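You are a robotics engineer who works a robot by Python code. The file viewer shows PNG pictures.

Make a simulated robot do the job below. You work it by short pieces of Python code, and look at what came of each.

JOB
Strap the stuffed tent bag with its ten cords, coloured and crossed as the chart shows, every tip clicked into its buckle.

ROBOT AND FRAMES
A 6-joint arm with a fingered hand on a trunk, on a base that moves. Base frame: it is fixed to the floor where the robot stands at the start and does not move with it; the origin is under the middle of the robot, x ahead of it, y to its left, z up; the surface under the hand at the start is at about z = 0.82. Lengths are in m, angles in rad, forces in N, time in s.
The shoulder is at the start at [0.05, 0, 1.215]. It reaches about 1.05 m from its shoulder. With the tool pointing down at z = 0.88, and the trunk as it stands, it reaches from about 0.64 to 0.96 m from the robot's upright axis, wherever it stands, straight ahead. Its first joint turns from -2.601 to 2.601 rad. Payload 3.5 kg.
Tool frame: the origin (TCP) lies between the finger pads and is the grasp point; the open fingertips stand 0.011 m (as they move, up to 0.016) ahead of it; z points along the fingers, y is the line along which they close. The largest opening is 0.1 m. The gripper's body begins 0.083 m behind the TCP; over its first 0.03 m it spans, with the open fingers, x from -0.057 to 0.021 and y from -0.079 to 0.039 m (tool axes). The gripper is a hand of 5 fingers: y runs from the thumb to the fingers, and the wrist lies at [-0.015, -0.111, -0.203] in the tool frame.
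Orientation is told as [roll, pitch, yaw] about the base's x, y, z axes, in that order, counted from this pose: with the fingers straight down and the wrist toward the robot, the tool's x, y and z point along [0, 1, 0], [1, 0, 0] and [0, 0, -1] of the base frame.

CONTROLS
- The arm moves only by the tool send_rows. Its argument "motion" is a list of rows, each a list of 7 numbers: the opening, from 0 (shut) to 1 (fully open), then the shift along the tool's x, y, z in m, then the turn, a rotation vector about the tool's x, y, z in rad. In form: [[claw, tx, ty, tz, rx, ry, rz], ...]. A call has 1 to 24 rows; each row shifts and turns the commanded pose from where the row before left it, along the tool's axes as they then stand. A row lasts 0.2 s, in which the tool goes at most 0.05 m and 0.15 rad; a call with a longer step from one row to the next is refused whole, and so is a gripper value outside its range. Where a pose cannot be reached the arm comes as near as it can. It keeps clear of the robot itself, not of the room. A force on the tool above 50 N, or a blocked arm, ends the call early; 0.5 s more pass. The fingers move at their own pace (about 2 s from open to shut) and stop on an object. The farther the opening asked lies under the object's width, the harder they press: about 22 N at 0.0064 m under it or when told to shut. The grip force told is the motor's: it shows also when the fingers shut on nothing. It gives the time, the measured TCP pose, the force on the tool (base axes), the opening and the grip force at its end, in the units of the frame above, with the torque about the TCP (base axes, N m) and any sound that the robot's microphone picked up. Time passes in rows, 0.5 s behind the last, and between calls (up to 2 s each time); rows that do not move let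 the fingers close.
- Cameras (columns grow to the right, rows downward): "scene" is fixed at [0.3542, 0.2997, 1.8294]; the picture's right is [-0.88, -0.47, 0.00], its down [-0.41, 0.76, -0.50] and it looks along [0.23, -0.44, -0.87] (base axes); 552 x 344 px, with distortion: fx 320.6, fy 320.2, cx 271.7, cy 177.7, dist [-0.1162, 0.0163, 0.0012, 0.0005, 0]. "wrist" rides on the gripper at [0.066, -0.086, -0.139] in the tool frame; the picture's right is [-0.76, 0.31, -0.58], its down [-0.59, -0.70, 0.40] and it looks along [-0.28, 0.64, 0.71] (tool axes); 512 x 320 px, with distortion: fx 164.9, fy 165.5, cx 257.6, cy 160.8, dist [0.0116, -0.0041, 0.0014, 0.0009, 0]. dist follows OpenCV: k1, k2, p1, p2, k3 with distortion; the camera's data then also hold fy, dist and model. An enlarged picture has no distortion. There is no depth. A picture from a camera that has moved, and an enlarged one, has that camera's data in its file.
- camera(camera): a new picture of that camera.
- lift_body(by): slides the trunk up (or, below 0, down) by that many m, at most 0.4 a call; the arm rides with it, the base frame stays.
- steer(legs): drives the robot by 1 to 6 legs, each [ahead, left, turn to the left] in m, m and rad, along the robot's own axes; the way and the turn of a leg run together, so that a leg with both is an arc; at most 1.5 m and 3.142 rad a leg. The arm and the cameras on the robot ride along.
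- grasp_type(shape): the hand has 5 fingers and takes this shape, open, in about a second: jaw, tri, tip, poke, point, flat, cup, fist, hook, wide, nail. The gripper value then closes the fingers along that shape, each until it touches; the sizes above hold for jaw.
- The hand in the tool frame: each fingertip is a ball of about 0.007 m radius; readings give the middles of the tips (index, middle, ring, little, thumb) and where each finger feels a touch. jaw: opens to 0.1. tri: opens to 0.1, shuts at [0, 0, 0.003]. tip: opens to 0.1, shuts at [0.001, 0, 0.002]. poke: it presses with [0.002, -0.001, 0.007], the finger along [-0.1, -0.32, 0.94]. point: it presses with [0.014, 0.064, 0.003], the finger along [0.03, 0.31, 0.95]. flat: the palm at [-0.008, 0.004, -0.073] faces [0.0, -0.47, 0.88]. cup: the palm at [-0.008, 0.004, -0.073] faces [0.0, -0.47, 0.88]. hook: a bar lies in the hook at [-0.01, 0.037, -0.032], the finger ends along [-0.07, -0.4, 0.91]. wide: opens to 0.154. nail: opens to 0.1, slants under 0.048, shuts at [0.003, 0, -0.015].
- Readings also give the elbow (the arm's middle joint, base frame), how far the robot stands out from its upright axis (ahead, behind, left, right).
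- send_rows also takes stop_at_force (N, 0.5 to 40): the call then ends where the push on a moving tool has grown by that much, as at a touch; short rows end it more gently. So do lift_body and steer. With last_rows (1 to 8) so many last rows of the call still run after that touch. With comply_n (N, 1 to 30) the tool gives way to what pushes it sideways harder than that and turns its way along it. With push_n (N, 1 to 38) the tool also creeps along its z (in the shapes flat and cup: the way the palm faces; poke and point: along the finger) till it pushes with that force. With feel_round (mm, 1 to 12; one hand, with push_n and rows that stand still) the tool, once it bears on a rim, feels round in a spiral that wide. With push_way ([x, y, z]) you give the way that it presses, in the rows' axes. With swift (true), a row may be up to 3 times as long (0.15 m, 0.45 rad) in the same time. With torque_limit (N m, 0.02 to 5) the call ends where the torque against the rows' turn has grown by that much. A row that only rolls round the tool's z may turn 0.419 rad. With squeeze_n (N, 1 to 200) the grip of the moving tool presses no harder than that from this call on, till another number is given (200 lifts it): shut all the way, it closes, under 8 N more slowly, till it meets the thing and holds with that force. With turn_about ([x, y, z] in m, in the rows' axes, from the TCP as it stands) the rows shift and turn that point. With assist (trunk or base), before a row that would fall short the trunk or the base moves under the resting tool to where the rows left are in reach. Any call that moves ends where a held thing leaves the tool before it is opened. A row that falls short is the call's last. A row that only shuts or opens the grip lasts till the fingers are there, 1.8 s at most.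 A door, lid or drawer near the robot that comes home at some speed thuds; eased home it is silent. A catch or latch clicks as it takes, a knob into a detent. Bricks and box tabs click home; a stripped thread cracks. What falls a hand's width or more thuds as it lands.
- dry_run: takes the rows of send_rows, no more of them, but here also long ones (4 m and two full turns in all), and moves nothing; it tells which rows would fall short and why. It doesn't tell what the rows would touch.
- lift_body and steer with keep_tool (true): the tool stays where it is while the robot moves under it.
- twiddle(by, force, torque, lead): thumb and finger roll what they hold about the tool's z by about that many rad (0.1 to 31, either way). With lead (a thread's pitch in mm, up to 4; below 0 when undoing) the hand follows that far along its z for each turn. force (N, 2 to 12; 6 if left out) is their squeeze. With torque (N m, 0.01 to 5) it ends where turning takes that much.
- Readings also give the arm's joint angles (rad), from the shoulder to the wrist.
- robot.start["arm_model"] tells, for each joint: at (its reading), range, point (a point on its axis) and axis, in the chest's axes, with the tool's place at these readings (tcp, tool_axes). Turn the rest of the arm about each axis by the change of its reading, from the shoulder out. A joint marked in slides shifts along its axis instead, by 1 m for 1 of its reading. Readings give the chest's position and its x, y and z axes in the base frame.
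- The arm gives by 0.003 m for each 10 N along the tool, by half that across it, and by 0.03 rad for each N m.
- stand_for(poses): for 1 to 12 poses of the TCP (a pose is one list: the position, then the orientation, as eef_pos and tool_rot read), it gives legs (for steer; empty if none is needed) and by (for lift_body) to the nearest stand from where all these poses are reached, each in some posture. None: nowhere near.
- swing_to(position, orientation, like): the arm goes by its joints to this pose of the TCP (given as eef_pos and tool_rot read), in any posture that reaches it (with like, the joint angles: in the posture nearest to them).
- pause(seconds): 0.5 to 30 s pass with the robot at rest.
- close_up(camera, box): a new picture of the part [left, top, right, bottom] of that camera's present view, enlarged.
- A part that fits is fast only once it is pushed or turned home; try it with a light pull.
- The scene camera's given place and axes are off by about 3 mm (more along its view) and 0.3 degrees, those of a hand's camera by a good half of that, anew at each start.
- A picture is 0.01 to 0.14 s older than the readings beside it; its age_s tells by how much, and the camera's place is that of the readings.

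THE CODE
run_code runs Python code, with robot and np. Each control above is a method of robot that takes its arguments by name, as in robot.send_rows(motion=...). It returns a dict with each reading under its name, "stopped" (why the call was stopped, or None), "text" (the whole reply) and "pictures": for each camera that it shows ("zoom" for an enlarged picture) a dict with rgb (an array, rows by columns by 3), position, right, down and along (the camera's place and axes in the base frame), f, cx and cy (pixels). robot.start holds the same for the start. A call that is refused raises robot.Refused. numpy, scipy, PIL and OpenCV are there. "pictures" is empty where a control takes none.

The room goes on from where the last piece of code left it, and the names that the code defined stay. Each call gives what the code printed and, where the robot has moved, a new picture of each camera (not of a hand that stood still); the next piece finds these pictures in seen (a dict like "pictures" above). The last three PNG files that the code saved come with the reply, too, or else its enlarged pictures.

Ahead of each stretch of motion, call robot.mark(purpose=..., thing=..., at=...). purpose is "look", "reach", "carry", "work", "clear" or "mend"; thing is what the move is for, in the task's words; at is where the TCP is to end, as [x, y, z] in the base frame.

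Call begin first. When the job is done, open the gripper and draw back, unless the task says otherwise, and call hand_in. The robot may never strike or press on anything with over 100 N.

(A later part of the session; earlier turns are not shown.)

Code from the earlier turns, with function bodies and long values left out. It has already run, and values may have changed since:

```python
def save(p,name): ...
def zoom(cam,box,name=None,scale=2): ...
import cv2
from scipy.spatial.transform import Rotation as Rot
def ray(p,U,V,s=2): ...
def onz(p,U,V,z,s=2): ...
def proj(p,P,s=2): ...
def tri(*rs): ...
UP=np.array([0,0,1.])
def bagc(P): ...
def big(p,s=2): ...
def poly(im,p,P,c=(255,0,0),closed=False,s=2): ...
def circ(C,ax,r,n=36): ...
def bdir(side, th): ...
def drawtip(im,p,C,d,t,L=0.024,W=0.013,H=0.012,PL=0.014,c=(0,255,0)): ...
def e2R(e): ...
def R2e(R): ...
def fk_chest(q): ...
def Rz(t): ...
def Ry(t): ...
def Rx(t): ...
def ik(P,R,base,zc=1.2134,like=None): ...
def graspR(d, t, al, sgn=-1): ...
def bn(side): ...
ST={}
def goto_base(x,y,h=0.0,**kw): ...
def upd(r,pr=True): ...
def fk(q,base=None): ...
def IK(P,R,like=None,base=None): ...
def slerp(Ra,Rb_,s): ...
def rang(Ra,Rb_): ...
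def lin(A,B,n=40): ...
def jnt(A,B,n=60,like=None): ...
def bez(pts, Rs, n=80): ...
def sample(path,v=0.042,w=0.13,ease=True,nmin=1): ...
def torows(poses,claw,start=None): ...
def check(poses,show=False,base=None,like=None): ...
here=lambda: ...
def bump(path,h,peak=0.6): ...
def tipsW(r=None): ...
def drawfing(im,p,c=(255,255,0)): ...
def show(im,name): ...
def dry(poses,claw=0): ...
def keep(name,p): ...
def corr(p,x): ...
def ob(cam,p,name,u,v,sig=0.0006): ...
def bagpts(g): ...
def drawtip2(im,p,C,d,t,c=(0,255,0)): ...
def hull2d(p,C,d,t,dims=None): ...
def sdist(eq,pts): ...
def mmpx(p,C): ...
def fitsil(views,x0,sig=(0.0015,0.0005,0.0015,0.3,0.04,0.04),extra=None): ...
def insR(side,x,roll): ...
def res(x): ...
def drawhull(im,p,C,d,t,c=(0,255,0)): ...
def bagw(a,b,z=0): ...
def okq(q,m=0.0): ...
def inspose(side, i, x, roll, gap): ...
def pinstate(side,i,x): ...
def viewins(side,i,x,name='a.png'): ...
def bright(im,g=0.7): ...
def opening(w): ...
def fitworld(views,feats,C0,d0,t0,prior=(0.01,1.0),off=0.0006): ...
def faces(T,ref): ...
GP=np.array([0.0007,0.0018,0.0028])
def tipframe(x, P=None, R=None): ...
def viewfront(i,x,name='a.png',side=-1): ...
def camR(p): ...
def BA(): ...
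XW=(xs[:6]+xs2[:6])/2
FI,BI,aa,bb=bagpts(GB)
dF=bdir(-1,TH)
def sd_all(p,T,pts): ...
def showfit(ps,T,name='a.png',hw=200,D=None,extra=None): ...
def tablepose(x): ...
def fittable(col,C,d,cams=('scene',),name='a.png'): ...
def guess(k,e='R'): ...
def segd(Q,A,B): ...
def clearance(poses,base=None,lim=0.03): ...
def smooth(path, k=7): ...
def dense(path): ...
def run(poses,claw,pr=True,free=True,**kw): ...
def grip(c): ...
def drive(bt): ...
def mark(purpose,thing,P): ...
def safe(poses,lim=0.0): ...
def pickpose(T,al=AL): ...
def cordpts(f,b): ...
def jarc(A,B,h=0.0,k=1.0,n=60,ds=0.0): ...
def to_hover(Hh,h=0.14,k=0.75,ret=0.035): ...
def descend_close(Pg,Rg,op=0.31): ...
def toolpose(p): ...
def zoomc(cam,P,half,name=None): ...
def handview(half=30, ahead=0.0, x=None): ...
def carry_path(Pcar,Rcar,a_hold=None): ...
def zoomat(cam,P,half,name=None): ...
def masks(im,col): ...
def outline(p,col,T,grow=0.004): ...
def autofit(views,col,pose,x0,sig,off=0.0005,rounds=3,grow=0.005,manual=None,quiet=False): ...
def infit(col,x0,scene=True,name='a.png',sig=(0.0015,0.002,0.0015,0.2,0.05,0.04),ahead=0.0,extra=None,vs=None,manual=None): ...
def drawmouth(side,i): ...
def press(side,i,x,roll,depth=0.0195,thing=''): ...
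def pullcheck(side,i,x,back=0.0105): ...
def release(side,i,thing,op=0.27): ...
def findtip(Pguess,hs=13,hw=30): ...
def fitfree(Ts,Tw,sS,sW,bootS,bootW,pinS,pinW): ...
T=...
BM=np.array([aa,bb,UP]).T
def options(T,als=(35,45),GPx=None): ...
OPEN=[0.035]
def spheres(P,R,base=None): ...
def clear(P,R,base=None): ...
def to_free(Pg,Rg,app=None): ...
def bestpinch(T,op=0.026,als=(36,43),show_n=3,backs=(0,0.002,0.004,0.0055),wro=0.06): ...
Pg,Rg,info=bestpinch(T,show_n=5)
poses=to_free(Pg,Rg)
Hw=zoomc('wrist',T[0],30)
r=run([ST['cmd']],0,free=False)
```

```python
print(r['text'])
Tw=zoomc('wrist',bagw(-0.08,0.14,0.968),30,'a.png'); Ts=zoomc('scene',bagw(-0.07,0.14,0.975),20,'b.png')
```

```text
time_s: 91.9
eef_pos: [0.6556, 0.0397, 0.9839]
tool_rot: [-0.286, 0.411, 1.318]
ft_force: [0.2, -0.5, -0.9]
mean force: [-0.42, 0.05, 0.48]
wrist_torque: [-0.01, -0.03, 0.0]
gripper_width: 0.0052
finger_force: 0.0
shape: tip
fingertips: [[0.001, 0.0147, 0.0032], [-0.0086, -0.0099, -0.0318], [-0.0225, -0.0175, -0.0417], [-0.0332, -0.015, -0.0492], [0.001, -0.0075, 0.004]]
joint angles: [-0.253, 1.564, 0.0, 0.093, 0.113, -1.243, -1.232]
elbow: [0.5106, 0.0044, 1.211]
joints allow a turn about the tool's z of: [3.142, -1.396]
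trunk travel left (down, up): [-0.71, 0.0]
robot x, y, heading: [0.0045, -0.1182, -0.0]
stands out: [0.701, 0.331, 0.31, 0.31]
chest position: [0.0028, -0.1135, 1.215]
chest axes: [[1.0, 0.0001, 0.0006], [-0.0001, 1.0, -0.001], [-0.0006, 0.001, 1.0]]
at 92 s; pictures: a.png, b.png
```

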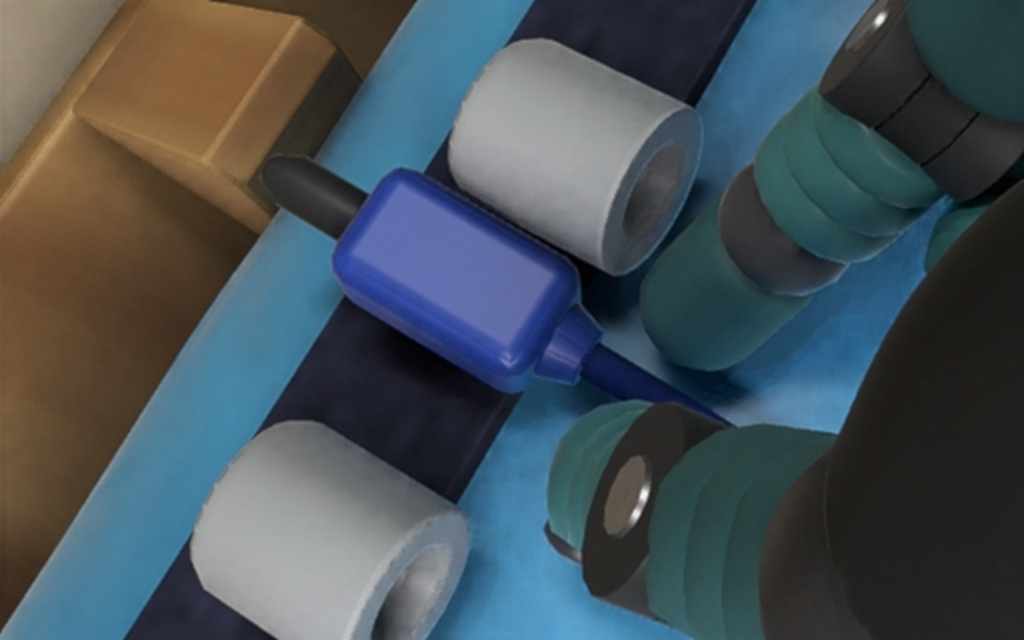

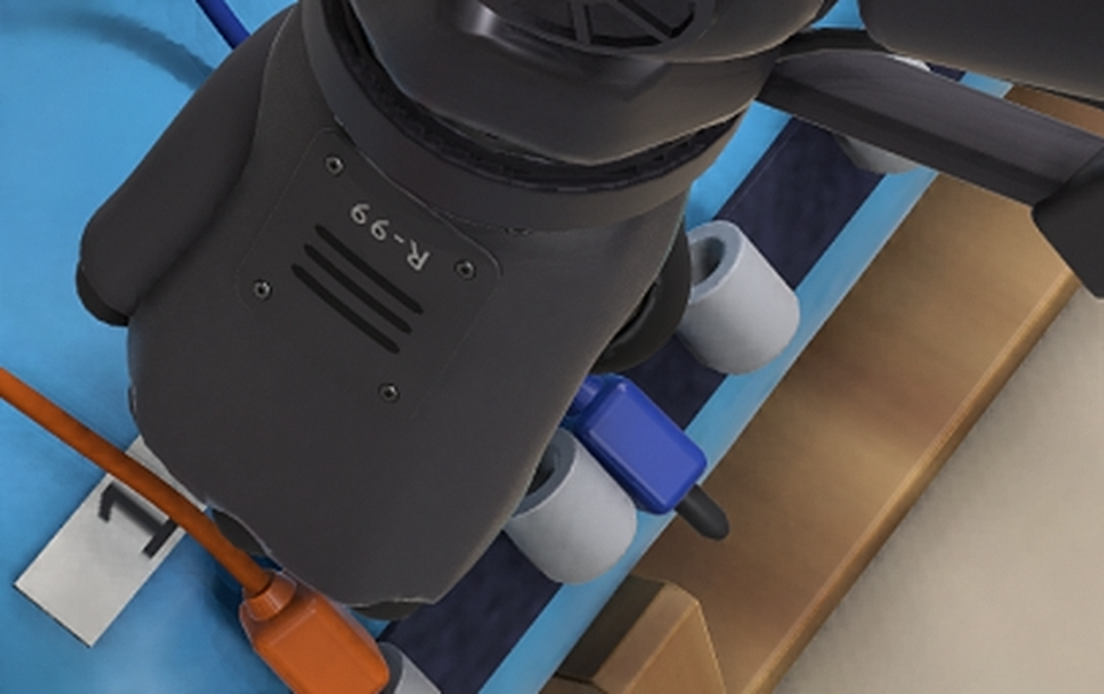

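```python
def fitfree2(Ts,Tw,sS,sW,bootS,bootW,pinS,pinW):
    b0=tri(ray(Ts,*bootS),ray(Tw,*bootW)); e0=tri(ray(Ts,*pinS),ray(Tw,*pinW)); print('len',np.linalg.norm(e0[0]-b0[0]).round(4),b0[1],e0[1])
    d0=(e0[0]-b0[0])/np.linalg.norm(e0[0]-b0[0]); C0=(b0[0]*24+e0[0]*16)/40
    return fitworld([(Ts,sS),(Tw,sW)],[(0,-0.016,bootS),(1,-0.016,bootW),(0,0.0235,pinS),(1,0.0235,pinW)],C0,d0,-aa+UP)
T=fitfree2(Ts,Tw,[(622,376),(660,410),(703,452),(706,468),(685,495),(662,514),(645,510),(610,472),(580,435)],
 [(400,169),(420,173),(500,218),(572,260),(580,285),(520,390),(500,390),(420,345),(345,292),(333,262),(365,205)],(580,395),(588,360),(720,533),(268,172))
showfit([Ts,Tw],T,hw=230)
for s_ in(0.016,0.02,0.025,0.03,0.035): Q=T[0]-T[1]*s_; print(s_,ST['R'].T@(Q-ST['P']),np.hypot(bagc(Q)[0],bagc(Q)[2]-0.918),proj(Tw,Q))
T_=tipsW(); print(bagc(T_[[0,4]]))
```

```text
len 0.0396 [0.0006, 0.0006] [0.0008, 0.0008]
C [-0.0837  0.1442  0.9572] d [-0.7129  0.0021 -0.7013] t [-0.6879  0.1922  0.6999] off [-0.3393  0.8968 -0.219   1.2201] rms 1.76
0.016 [0.0059 0.0081 0.0122] 0.08815336381978854 [584.9668 367.3638]
0.02 [0.0024 0.0074 0.0104] 0.0875051980051027 [617.7626 386.4489]
0.025 [-0.002   0.0065  0.0081] 0.08694733833466993 [659.1571 410.5379]
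0.03 [-0.0063  0.0055  0.0058] 0.08667479101189708 [701.0025 434.8893]
0.035 [-0.0107  0.0046  0.0035] 0.08669024707733664 [743.3061 459.5074]
[[-0.0687  0.1538  0.975 ]
 [-0.0716  0.1334  0.9831]]
at 92 s; pictures: a.png
```

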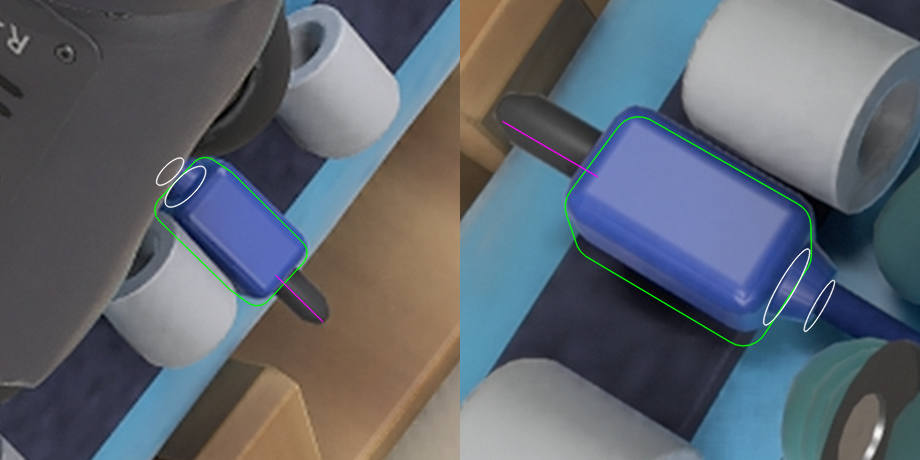

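```python
Q=T[0]-T[1]*0.033; q=bagc(Q); nr=np.array([q[0],0,q[2]-0.918]); nr/=np.linalg.norm(nr); Qb=np.array([0,q[1]+0.001,0.918])+nr*0.0905; Q=bagw(*Qb); nw=BM@nr; dc=np.cross(nw,bb); dc*=np.sign(dc@dF)
Rg=graspR(dc,nw,np.radians(35),+1); Pg=Q-Rg@np.array([0.0007,0.002,0.0035]); print(Qb,dc@BM)
mark('mend','blue cord, pinch behind the free tip',Pg)
P0,Rc=ST['cmd']; OPEN[0]=0.02
poses=[(P0,Rc)]+[(P0+(Pg-P0)*s+nw*0.002*np.sin(np.pi*s),slerp(Rc,Rg,s)) for s in(0.2,0.45,0.7,0.9,1)]
if safe(poses,-0.002):
    r=run(poses,0.2); print(r.get('touch'),r['fingertips'][0],r['fingertips'][4])
    Tw=zoomc('wrist',ST['P']+dc*0.012,32); im=bright(big(Tw),0.8); poly(im,Tw,[ST['P']+ST['R']@[0.0007,y_,0.0035] for y_ in(-0.02,0.02)],(255,0,0)); show(im,'a.png')
    Ts=zoomc('scene',bagw(-0.03,0.14,0.99),26,'b.png')
```

```text
[-0.0629  0.1452  0.9831] [-0.7191  0.     -0.6949]
n 6 bad [] min [ 1.527  0.091  0.112 -1.306 -1.55 ] max [ 1.564  0.103  0.635 -1.245 -1.234] maxstep 0.13
clear {'bag': (1, 'itip', 0), 'buckle': (1, 'itip', 0), 'blocks': (12, 'imid', 0), 'cords': (18, 'mid', 0)}
t 93.9 P [-0.0629  0.1425  0.9865] F [0.1 0.3 1.2] ff 0.1 q [ 0.103  0.635 -1.3   -1.553] err [-0.3 -0.7 -0.1] 0.005 touch [False, False, False, False, True] []
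[None, None, None, None, [-0.0062, -0.0191, 0.012]] [0.0008, 0.0169, 0.0024] [0.0001, -0.0181, 0.0029]
at 94 s; pictures: scene, wrist, a.png, b.png
```

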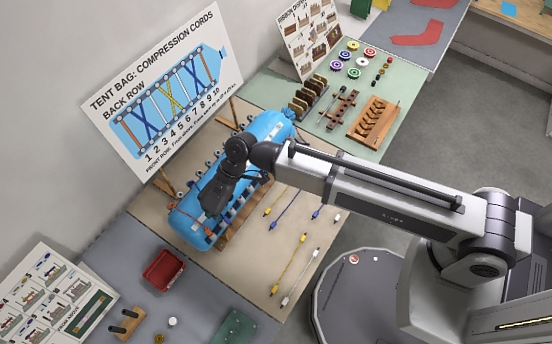

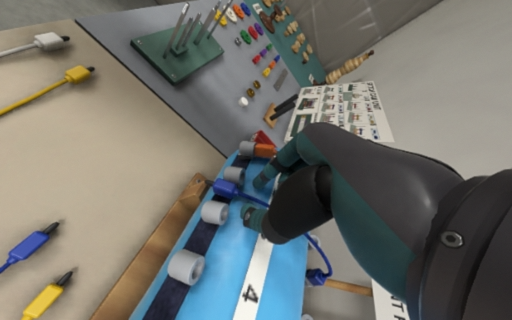

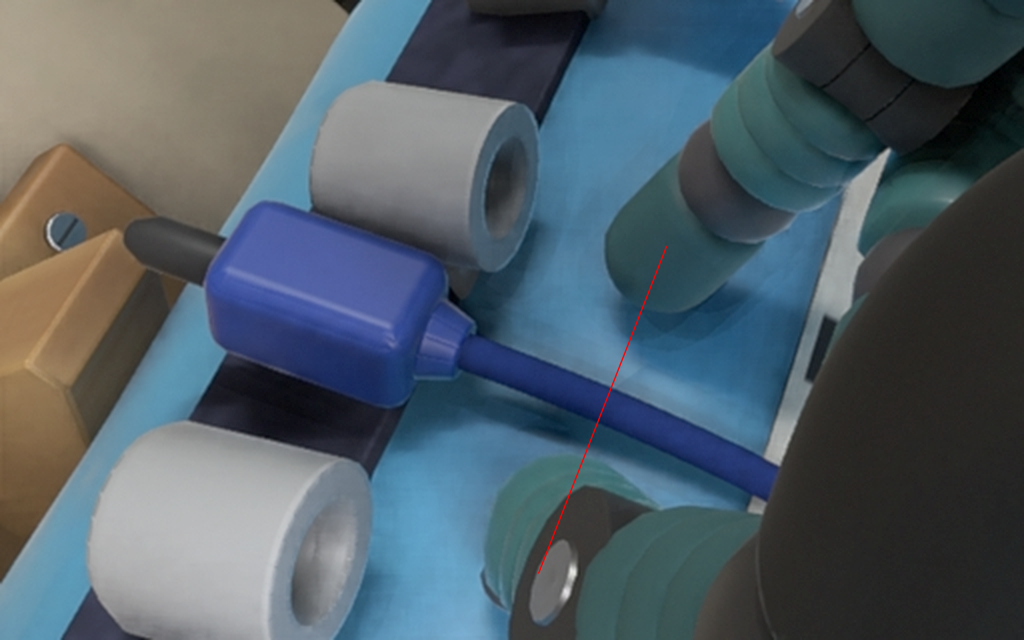

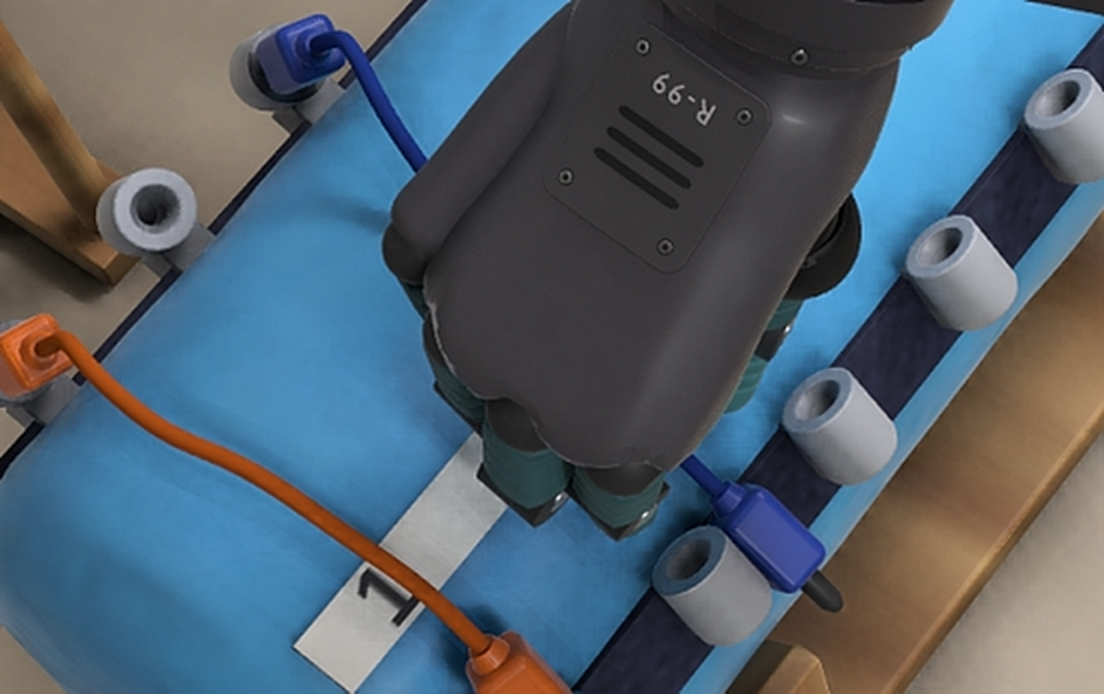

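```python
r=run([ST['cmd']],0,free=False); print(r.get('touch'),r['fingertips'][0],r['fingertips'][4],r['gripper_width'])
Tw=zoomc('wrist',ST['P']+dc*0.012,32,'a.png')
```

```text
t 96.3 P [-0.0631  0.1423  0.9868] F [-0.28 -0.29  0.65] ff 0.1 q [ 0.103  0.634 -1.302 -1.552] err [-0.4 -0.6  0.2] 0.002 touch [] []
None [0.0019, 0.0062, 0.0007] [0.0003, -0.0074, 0.0052] 0.0
at 96 s; pictures: scene, wrist, a.png
```

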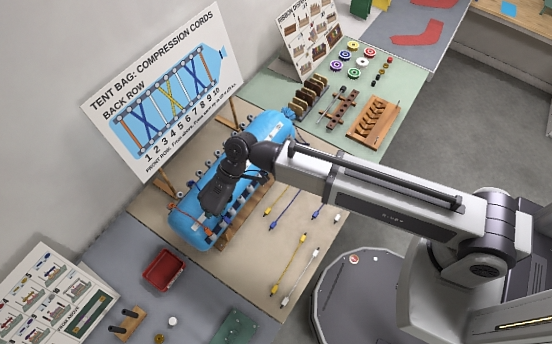

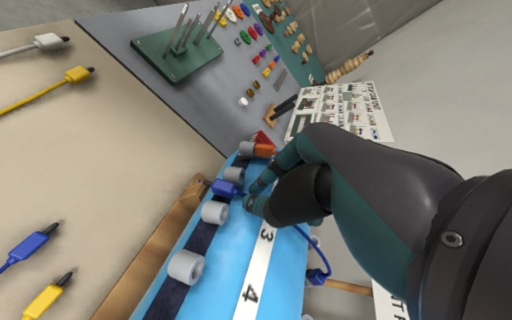

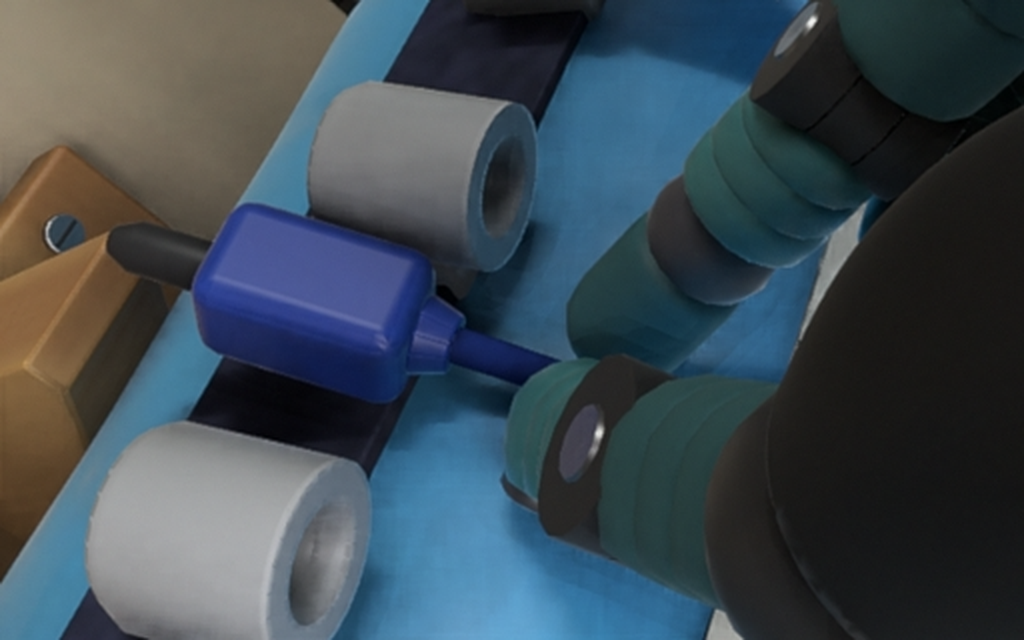

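```python
P0,Rc=ST['cmd']; v=nw*0.014-dc*0.008
r=run([(P0+v*s,Rc) for s in(0.2,0.55,0.85,1)],0); print(r.get('touch'),r['fingertips'][0],r['fingertips'][4],r['gripper_width'])
Tw=zoomc('wrist',ST['P']+dc*0.016,36,'a.png'); Ts=zoomc('scene',bagw(-0.07,0.14,0.98),14,'b.png')
```

```text
t 97.7 P [-0.0666  0.1427  1.0007] F [-0.3 -0.1 -0.4] ff 21.9 q [ 0.099  0.63  -1.323 -1.534] err [ 0.2 -0.2 -1.5] 0.002 touch [] []
None [0.0021, -0.0009, -0.0014] [-0.0011, -0.0068, 0.0036] 0.0
at 98 s; pictures: scene, wrist, a.png, b.png
```

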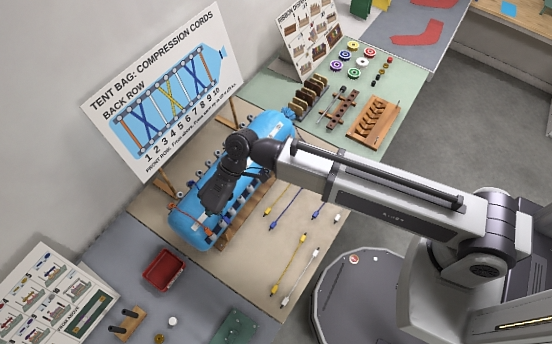

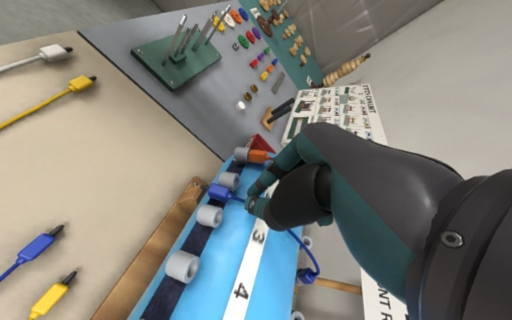

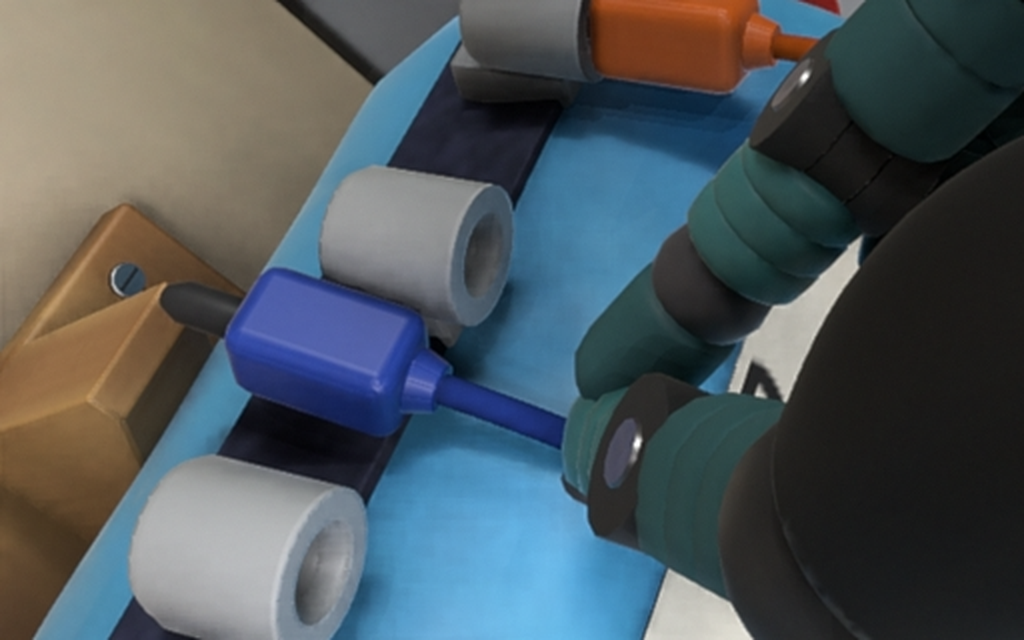

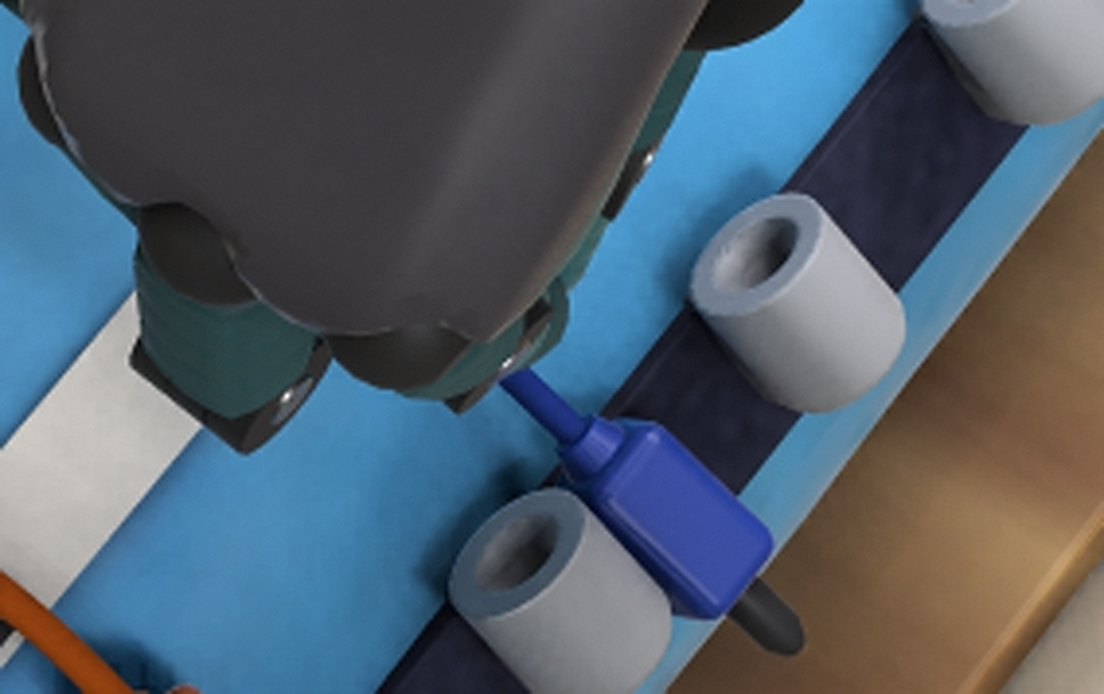

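```python
def line3(pA,a1,a2,pB,b1,b2):
    oB,d1=ray(pB,*b1); _,d2=ray(pB,*b2); n=np.cross(d1,d2); out=[]
    for a in(a1,a2):
        o,d=ray(pA,*a); out.append(o+d*((oB-o)@n)/(d@n))
    return out,n
L,n=line3(Tw,(445,392),(565,433),Ts,(577,432),(512,377)); print([bagc(x) for x in L],[np.hypot(bagc(x)[0],bagc(x)[2]-0.918) for x in L], n@ray(Tw,500,410)[1])
print(bagc(tri(ray(Tw,440,390),ray(Ts,580,436))[0]),bagc(tri(ray(Tw,166,300),ray(Ts,795,645))[0]))
```

```text
[array([-0.0724,  0.1437,  0.9667]), array([-0.0593,  0.1444,  0.9768])] [np.float64(0.08727310486586327), np.float64(0.08350286205274626)] -0.006791468904283251
[-0.0727  0.1438  0.9662] [-0.1015  0.1438  0.9389]
at 98 s; pictures: none, as the robot has not moved
```

```python
Tw2=corr(zoom('wrist',[195,175,340,295]),XW); im=bright(big(Tw2),0.8)
for rad,c in((0.08,(255,255,0)),(0.09,(255,0,0)),(0.10,(0,255,0))):
    ang=np.radians(np.arange(-60,50,5)); P=[bagw(rad*np.sin(a),np.interp(a,np.radians([-57,-35,40]),[0.144,0.141,0.115]),0.918+rad*np.cos(a)) for a in ang]; poly(im,Tw2,P,c)
    for a,p_ in zip(ang[::2],P[::2]):
        u,v=proj(Tw2,p_).astype(int); cv2.circle(im,(u,v),3,c,-1)
        if rad==0.08: cv2.putText(im,'%d'%round(np.degrees(a)),(u-25,v+18),0,0.5,c,1)
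show(im,'a.png')
Ts2=zoomc('scene',bagw(0,0.135,1.0),22,'b.png')
```

```text
at 98 s; pictures: a.png, b.png
```

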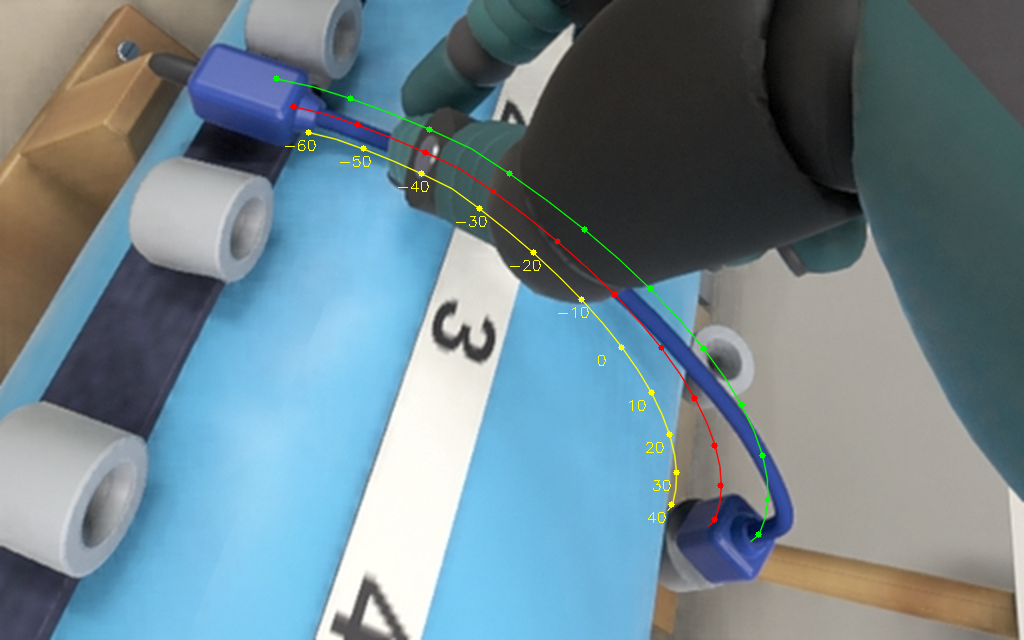

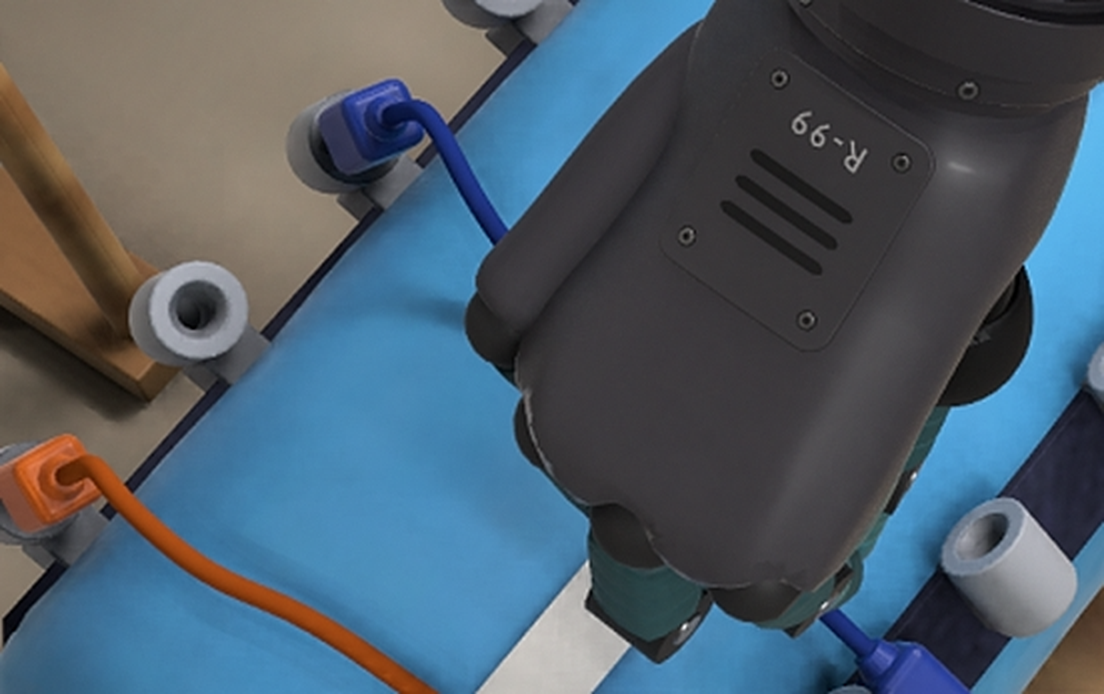

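```python
ang=np.radians(-17); nw=aa*np.sin(ang)+UP*np.cos(ang); Q=bagw(0,0.137,0.918)+nw*0.0895
dc=np.cross(nw,bb); dc*=np.sign(dc@dF); dc=Rot.from_rotvec(nw*np.radians(-10)).as_matrix()@dc; print(dc@BM)
t2=Rot.from_rotvec(dc*np.radians(7)).as_matrix()@nw
Rg=graspR(dc,t2,np.radians(33),+1); Pg=Q-Rg@np.array([0.0007,0.0,0.0032]); print(Rg[:,1]@BM)
mark('mend','blue cord, pinch it where it arches',Pg)
P0,Rc=ST['cmd']; OPEN[0]=0.022
path=bez([P0,P0+UP*0.015+aa*0.01,Pg+nw*0.025,Pg],[(0,Rc),(0.8,Rg)]); poses=sample(path,v=0.008,w=0.09)
if safe(poses,-0.002):
    r=run(poses,0.22); print(r.get('touch'),r['fingertips'][0],r['fingertips'][4])
    Tw=zoomc('wrist',ST['P']+dc*0.012,40); im=bright(big(Tw),0.8); poly(im,Tw,[ST['P']+ST['R']@[0.0007,y_,0.0035] for y_ in(-0.02,0.02)],(255,0,0)); cv2.circle(im,tuple(proj(Tw,ST['P']+ST['R']@[0.0007,0,0.0035]).astype(int)),4,(255,0,0),-1); show(im,'a.png')
    Ts=zoomc('scene',bagw(-0.03,0.14,0.99),22,'b.png')
```

```text
[-0.9418  0.1736 -0.2879]
[ 0.2005  0.9775 -0.0662]
n 9 bad [] min [ 1.555  0.106  0.62  -1.591 -1.495] max [ 1.581  0.206  0.636 -1.351 -1.118] maxstep 0.08
clear {'bag': (0, 'itip', 8), 'buckle': (26, 'ttip', 0)}
t 100.3 P [-0.024   0.1364  1.006 ] F [-1.1  0.3  3.1] ff 0.0 q [ 0.206  0.632 -1.583 -1.122] err [ 0.5 -0.5 -0.5] 0.004 touch [True, False, False, False, False] []
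[[-0.0051, 0.022, 0.0105], None, None, None, None] [0.0002, 0.0174, 0.0042] [-0.0004, -0.0193, 0.0032]
at 100 s; pictures: scene, wrist, a.png, b.png
```

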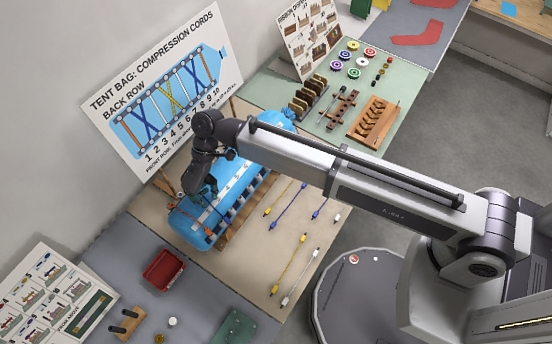

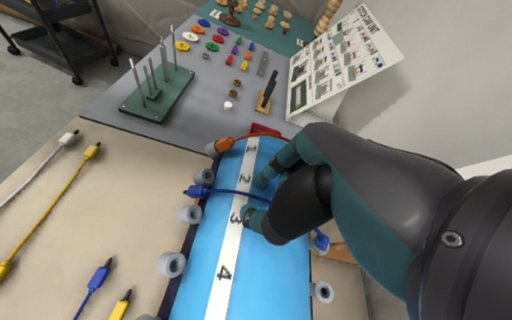

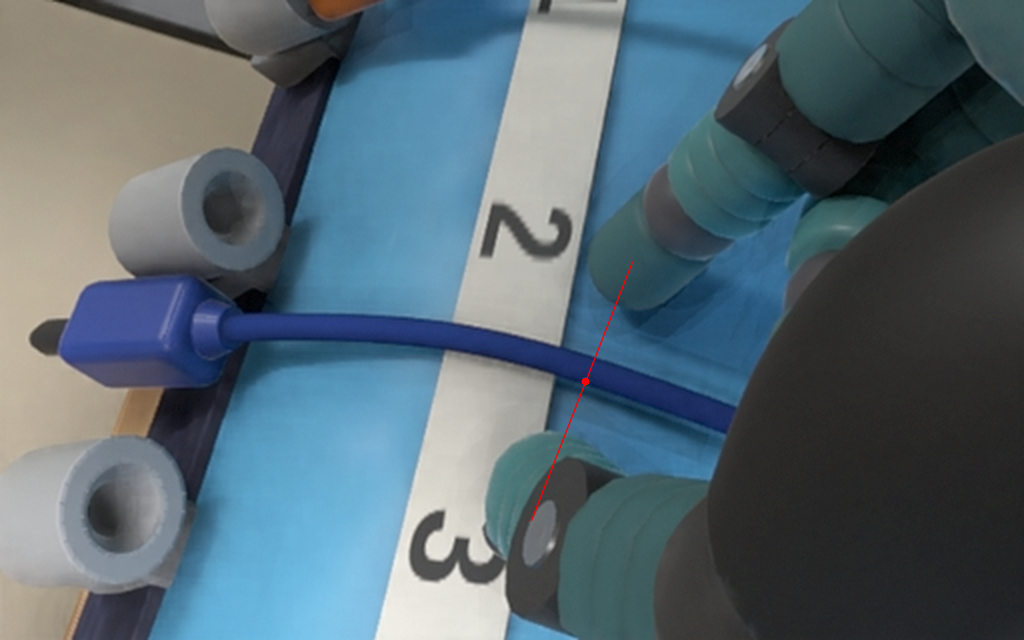

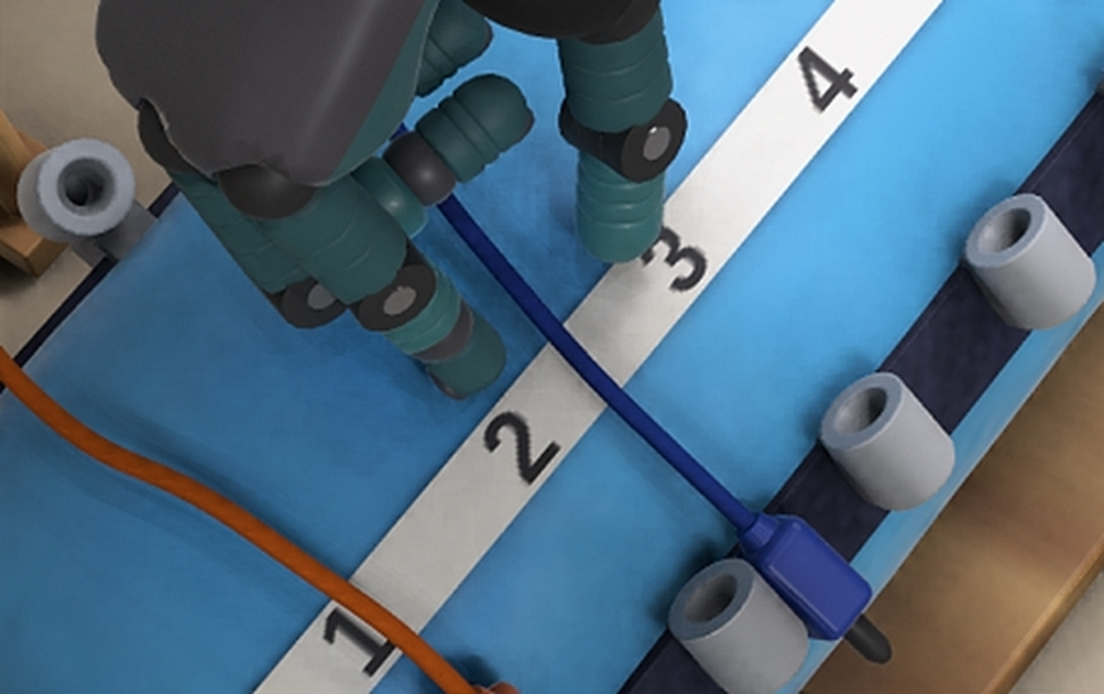

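```python
L,n=line3(Tw,(588,370),(640,388),Ts,(520,292),(560,340)); print([ST['R'].T@(x-ST['P']) for x in L],[np.hypot(bagc(x)[0],bagc(x)[2]-0.918) for x in L], n@ray(Tw,588,370)[1])
e=ST['R'].T@(L[0]-ST['P'])-[0.0007,0,0.0032]; h=(ST['R']@e)@t2; print('height over pinch line',h)
if h>-0.003:
    r=run([ST['cmd']]*7,0,free=False); print(r.get('touch'),r['fingertips'][0],r['fingertips'][4],r['gripper_width'])
    Tw=zoomc('wrist',ST['P']+dc*0.012,40,'a.png'); Ts=zoomc('scene',bagw(-0.03,0.14,0.99),16,'b.png')
```

```text
[array([-0.0013,  0.0044,  0.0082]), array([-0.0074,  0.004 ,  0.0037])] [np.float64(0.08314324509968218), np.float64(0.0839030060074354)] 0.006783153458807043
height over pinch line -0.005262489148139632
at 100 s; pictures: none, as the robot has not moved
```

```python
def curve3(pA,ptsA,pB,ptsB):
    # points of picture A, matched along their rays to the polyline in picture B
    out=[]; Bp=np.array(ptsB,float)
    for a in ptsA:
        o,d=ray(pA,*a); ts=np.linspace(0.05,0.45,2000); Q=o+np.outer(ts,d); uv=proj(pB,Q); best=np.full(len(ts),1e9)
        for s0,s1 in zip(Bp[:-1],Bp[1:]): best=np.minimum(best,segd(uv,s0,s1))
        i=best.argmin(); q=bagc(Q[i]); out.append(Q[i]); print(a,q,'ang',np.degrees(np.arctan2(q[0],q[2]-0.918)).round(),'rad',np.hypot(q[0],q[2]-0.918).round(4),'res',best[i].round(1))
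    return out
sc=[(395,130),(445,205),(480,252),(520,298),(560,342),(605,386),(680,455),(750,520)]
curve3(Tw,[(250,326),(350,328),(450,337),(520,351),(588,370),(660,396),(725,418)],Ts,sc)
cv=curve3(Tw2,[(625,298),(660,331),(700,375),(735,417),(760,455),(778,495)],Ts,sc)
cv=curve3(Tw2,[(700,375),(735,417),(760,455),(778,495)],Ts2,[(415,108),(440,135),(462,178),(482,212),(502,243)])
```

```text
(250, 326) [-0.0695  0.1438  0.9715] ang -52.0 rad 0.0877 res 0.1
(350, 328) [-0.0559  0.1436  0.9815] ang -41.0 rad 0.0846 res 0.2
(450, 337) [-0.0426  0.1431  0.9892] ang -31.0 rad 0.083 res 0.1
(520, 351) [-0.0333  0.1421  0.9933] ang -24.0 rad 0.0823 res 0.1
(588, 370) [-0.0241  0.1407  0.9966] ang -17.0 rad 0.0822 res 0.1
(660, 396) [-0.0143  0.1386  0.9996] ang -10.0 rad 0.0828 res 0.3
(725, 418) [-0.0058  0.1367  1.0028] ang -4.0 rad 0.085 res 0.3
(625, 298) [-0.0061  0.1365  1.0014] ang -4.0 rad 0.0836 res 0.0
(660, 331) [0.0031 0.1338 1.0046] ang 2.0 rad 0.0867 res 0.2
(700, 375) [0.0144 0.1298 1.0079] ang 9.0 rad 0.0911 res 0.3
(735, 417) [0.0208 0.1243 1.0131] ang 12.0 rad 0.0974 res 36.9
(760, 455) [0.0246 0.1188 1.0172] ang 14.0 rad 0.1022 res 78.0
(778, 495) [0.0281 0.1131 1.0197] ang 15.0 rad 0.1055 res 115.4
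(700, 375) [0.0172 0.131  1.006 ] ang 11.0 rad 0.0897 res 25.9
(735, 417) [0.0255 0.126  1.0101] ang 15.0 rad 0.0956 res 0.3
(760, 455) [0.0345 0.1221 1.0113] ang 20.0 rad 0.0994 res 0.0
(778, 495) [0.0434 0.1176 1.0109] ang 25.0 rad 0.1025 res 0.1
at 100 s; pictures: none, as the robot has not moved
```

```python
xs_=-aa*0.94+bb*0.34; xs_/=np.linalg.norm(xs_); Rsl=np.stack([xs_,np.cross(-UP,xs_),-UP],1)
PL0=np.array([0.0007,0.0,0.003])
def onbag(ang,rad,b): ang=np.radians(ang); return bagw(rad*np.sin(ang),b,0.918+rad*np.cos(ang))
P0,Rc=ST['cmd']; Pg=onbag(24,0.0922,0.1205)-Rsl@PL0
poses=[]
for s,(an,rad,b_) in zip((0.1,0.3,0.5,0.7,0.88,1,1),[(-15,0.094,0.139),(-7,0.097,0.137),(2,0.098,0.133),(11,0.097,0.129),(19,0.095,0.124),(23,0.093,0.121),(24,0.0922,0.1205)]):
    R=slerp(Rc,Rsl,s); poses.append((onbag(an,rad,b_)-R@PL0,R))
poses=sample([(P0,Rc)]+poses,v=0.012,w=0.13)
mark('mend','blue cord, sling the fingertips under its arch',Pg)
if safe(poses,-0.002):
    r=run(poses,0.22); print(r.get('touch'))
    Tw=zoomc('wrist',ST['P'],40); im=bright(big(Tw),0.8); poly(im,Tw,[ST['P']+ST['R']@[0.0007,y_,0.0035] for y_ in(-0.02,0.02)],(255,0,0)); cv2.circle(im,tuple(proj(Tw,ST['P']+ST['R']@[0.0007,0,0.0035]).astype(int)),4,(255,0,0),-1); show(im,'a.png')
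    Ts=zoomc('scene',bagw(0.03,0.125,1.0),18,'b.png')
```

```text
n 8 bad [] min [ 1.561  0.192  0.595 -1.557 -1.194] max [ 1.58   0.2    0.63  -1.288 -1.123] maxstep 0.05
clear {'bag': (3, 'ttip', 7), 'blocks': (20, 'itip', 7)}
t 102.8 P [0.0403 0.1193 1.0061] F [-0.2  0.3  0.1] ff 0.1 q [ 0.194  0.588 -1.292 -1.189] err [ 2.  -1.2  0.9] 0.005 touch [] []
None
at 103 s; pictures: scene, wrist, a.png, b.png
```

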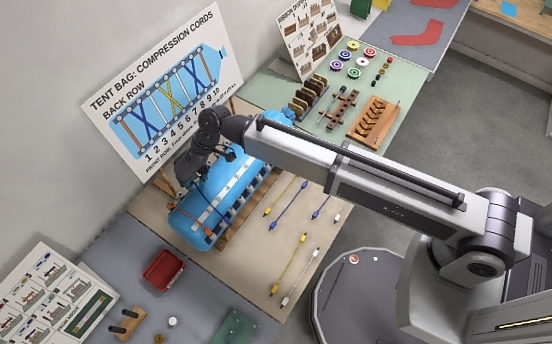

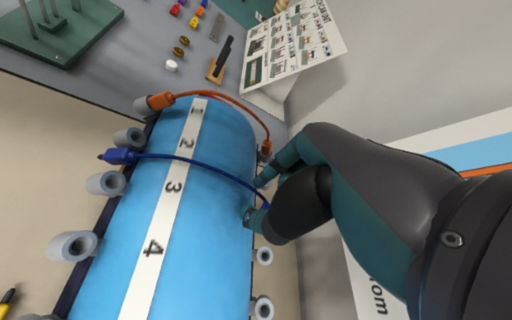

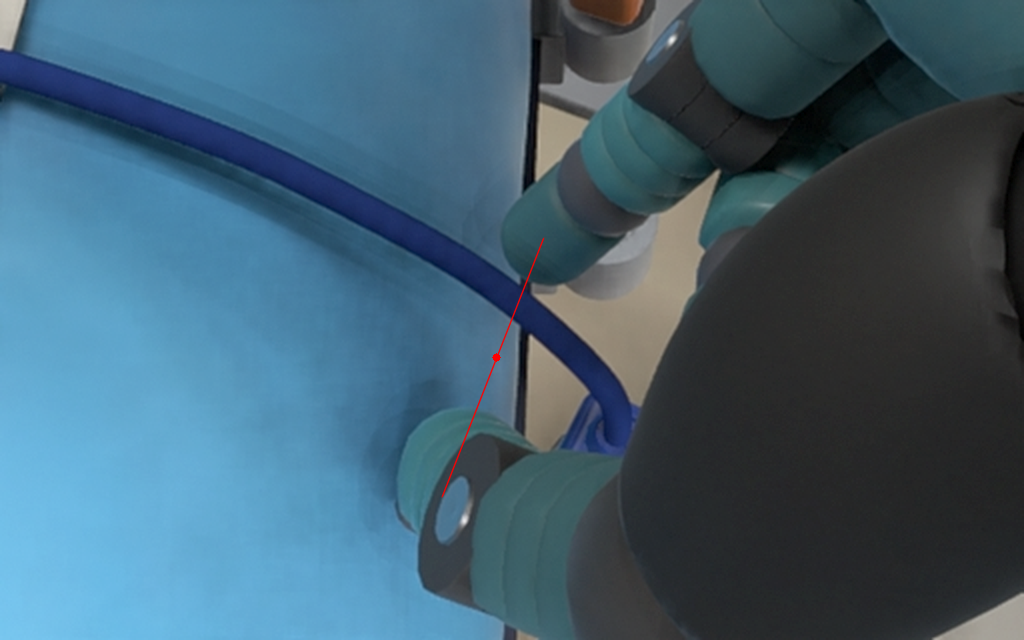

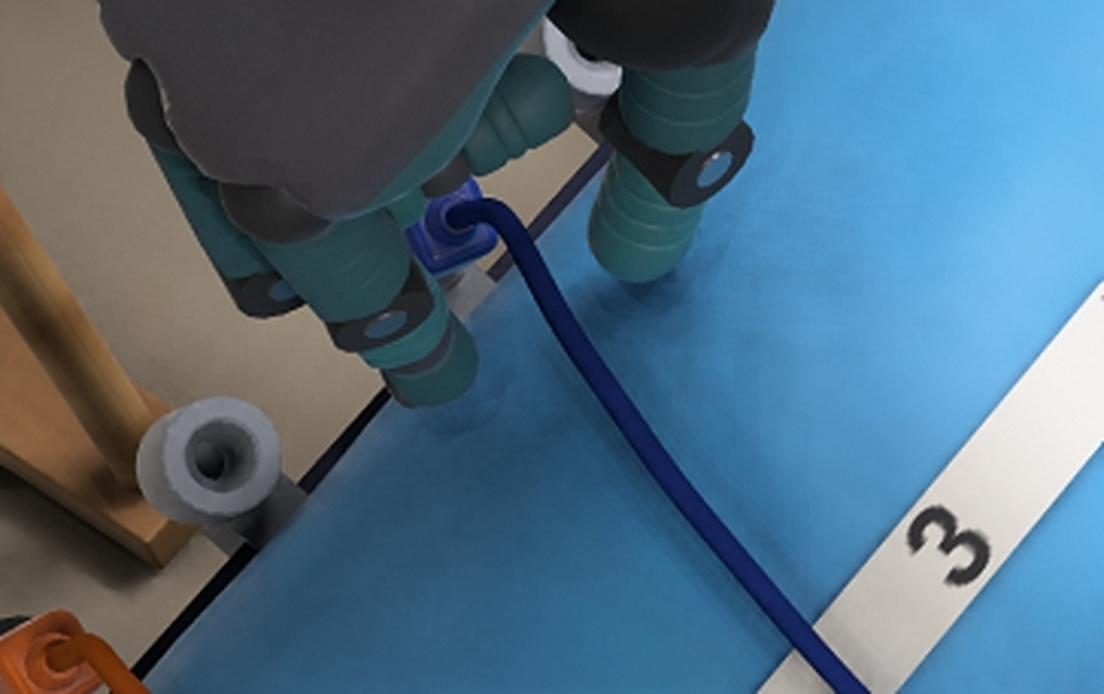

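```python
P0,Rc=ST['cmd']; G=(P0-UP*0.001,Rc)
r=run([G]*9,0,free=False); print(r.get('touch'),r['fingertips'][0],r['fingertips'][4],r['gripper_width'])
Tw=zoomc('wrist',ST['P'],30); Ts=zoomc('scene',bagw(0.03,0.125,1.0),14); show(np.hstack([bright(big(Tw),0.75)[:,200:850],bright(big(Ts),0.75)[:640,200:850]]),'a.png')
```

```text
t 105.1 P [0.0402 0.1192 1.006 ] F [0.03 0.17 0.18] ff 0.0 q [ 0.194  0.588 -1.292 -1.189] err [ 1.1 -0.7  1.4] 0.003 touch [] []
None [0.0011, 0.0108, 0.0029] [0.0012, -0.0063, 0.0053] 0.0002
at 105 s; pictures: scene, wrist, a.png
```

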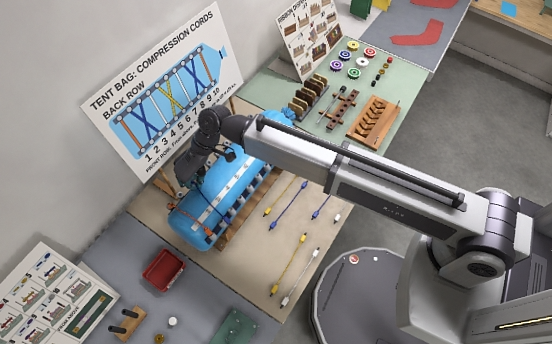

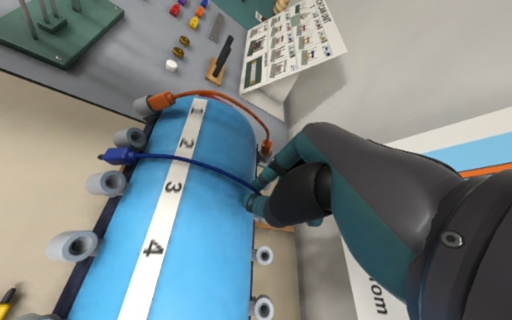

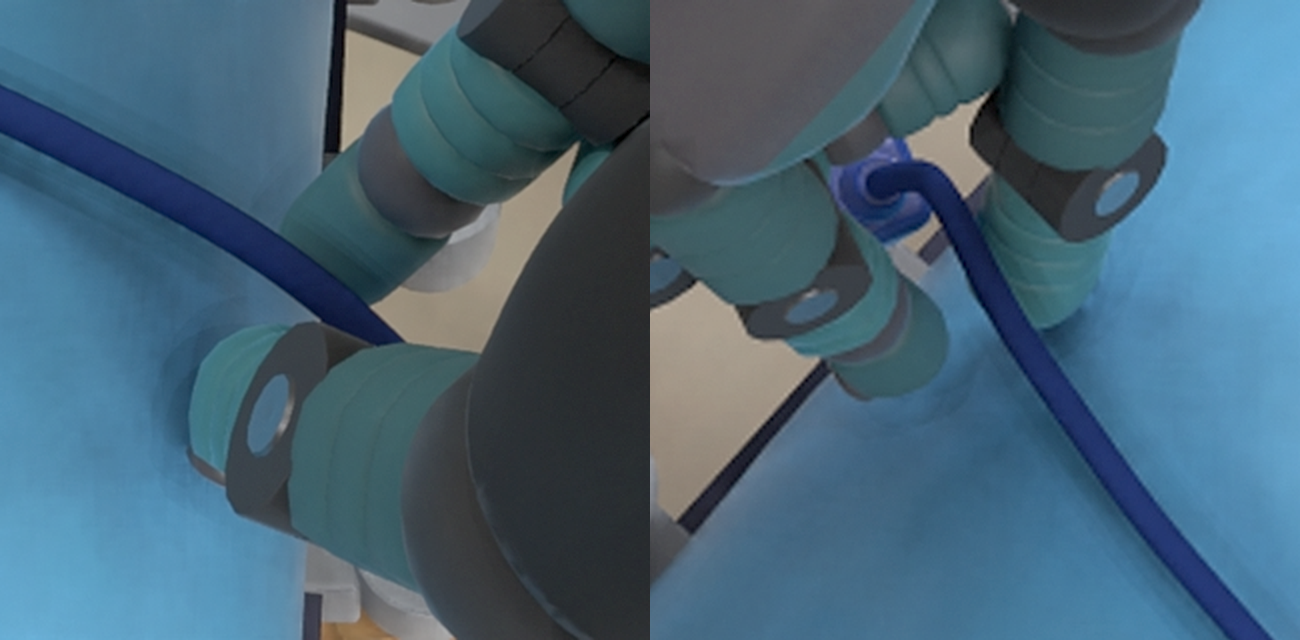

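```python
r=upd(robot.pause(seconds=1.5),False); print(r['time_s'],r['finger_force'],r.get('touch'),r['fingertips'][0],r['fingertips'][4],r['gripper_width'])
Tw=zoomc('wrist',ST['P'],30); Ts=zoomc('scene',bagw(0.03,0.125,1.0),14); show(np.hstack([bright(big(Tw),0.75)[:,200:850],bright(big(Ts),0.75)[:640,200:850]]),'a.png')
```

```text
106.6 0.1 None [0.0007, 0.0158, 0.0035] [0.0018, -0.0047, 0.0044] 0.0035
at 107 s; pictures: scene, wrist, a.png
```

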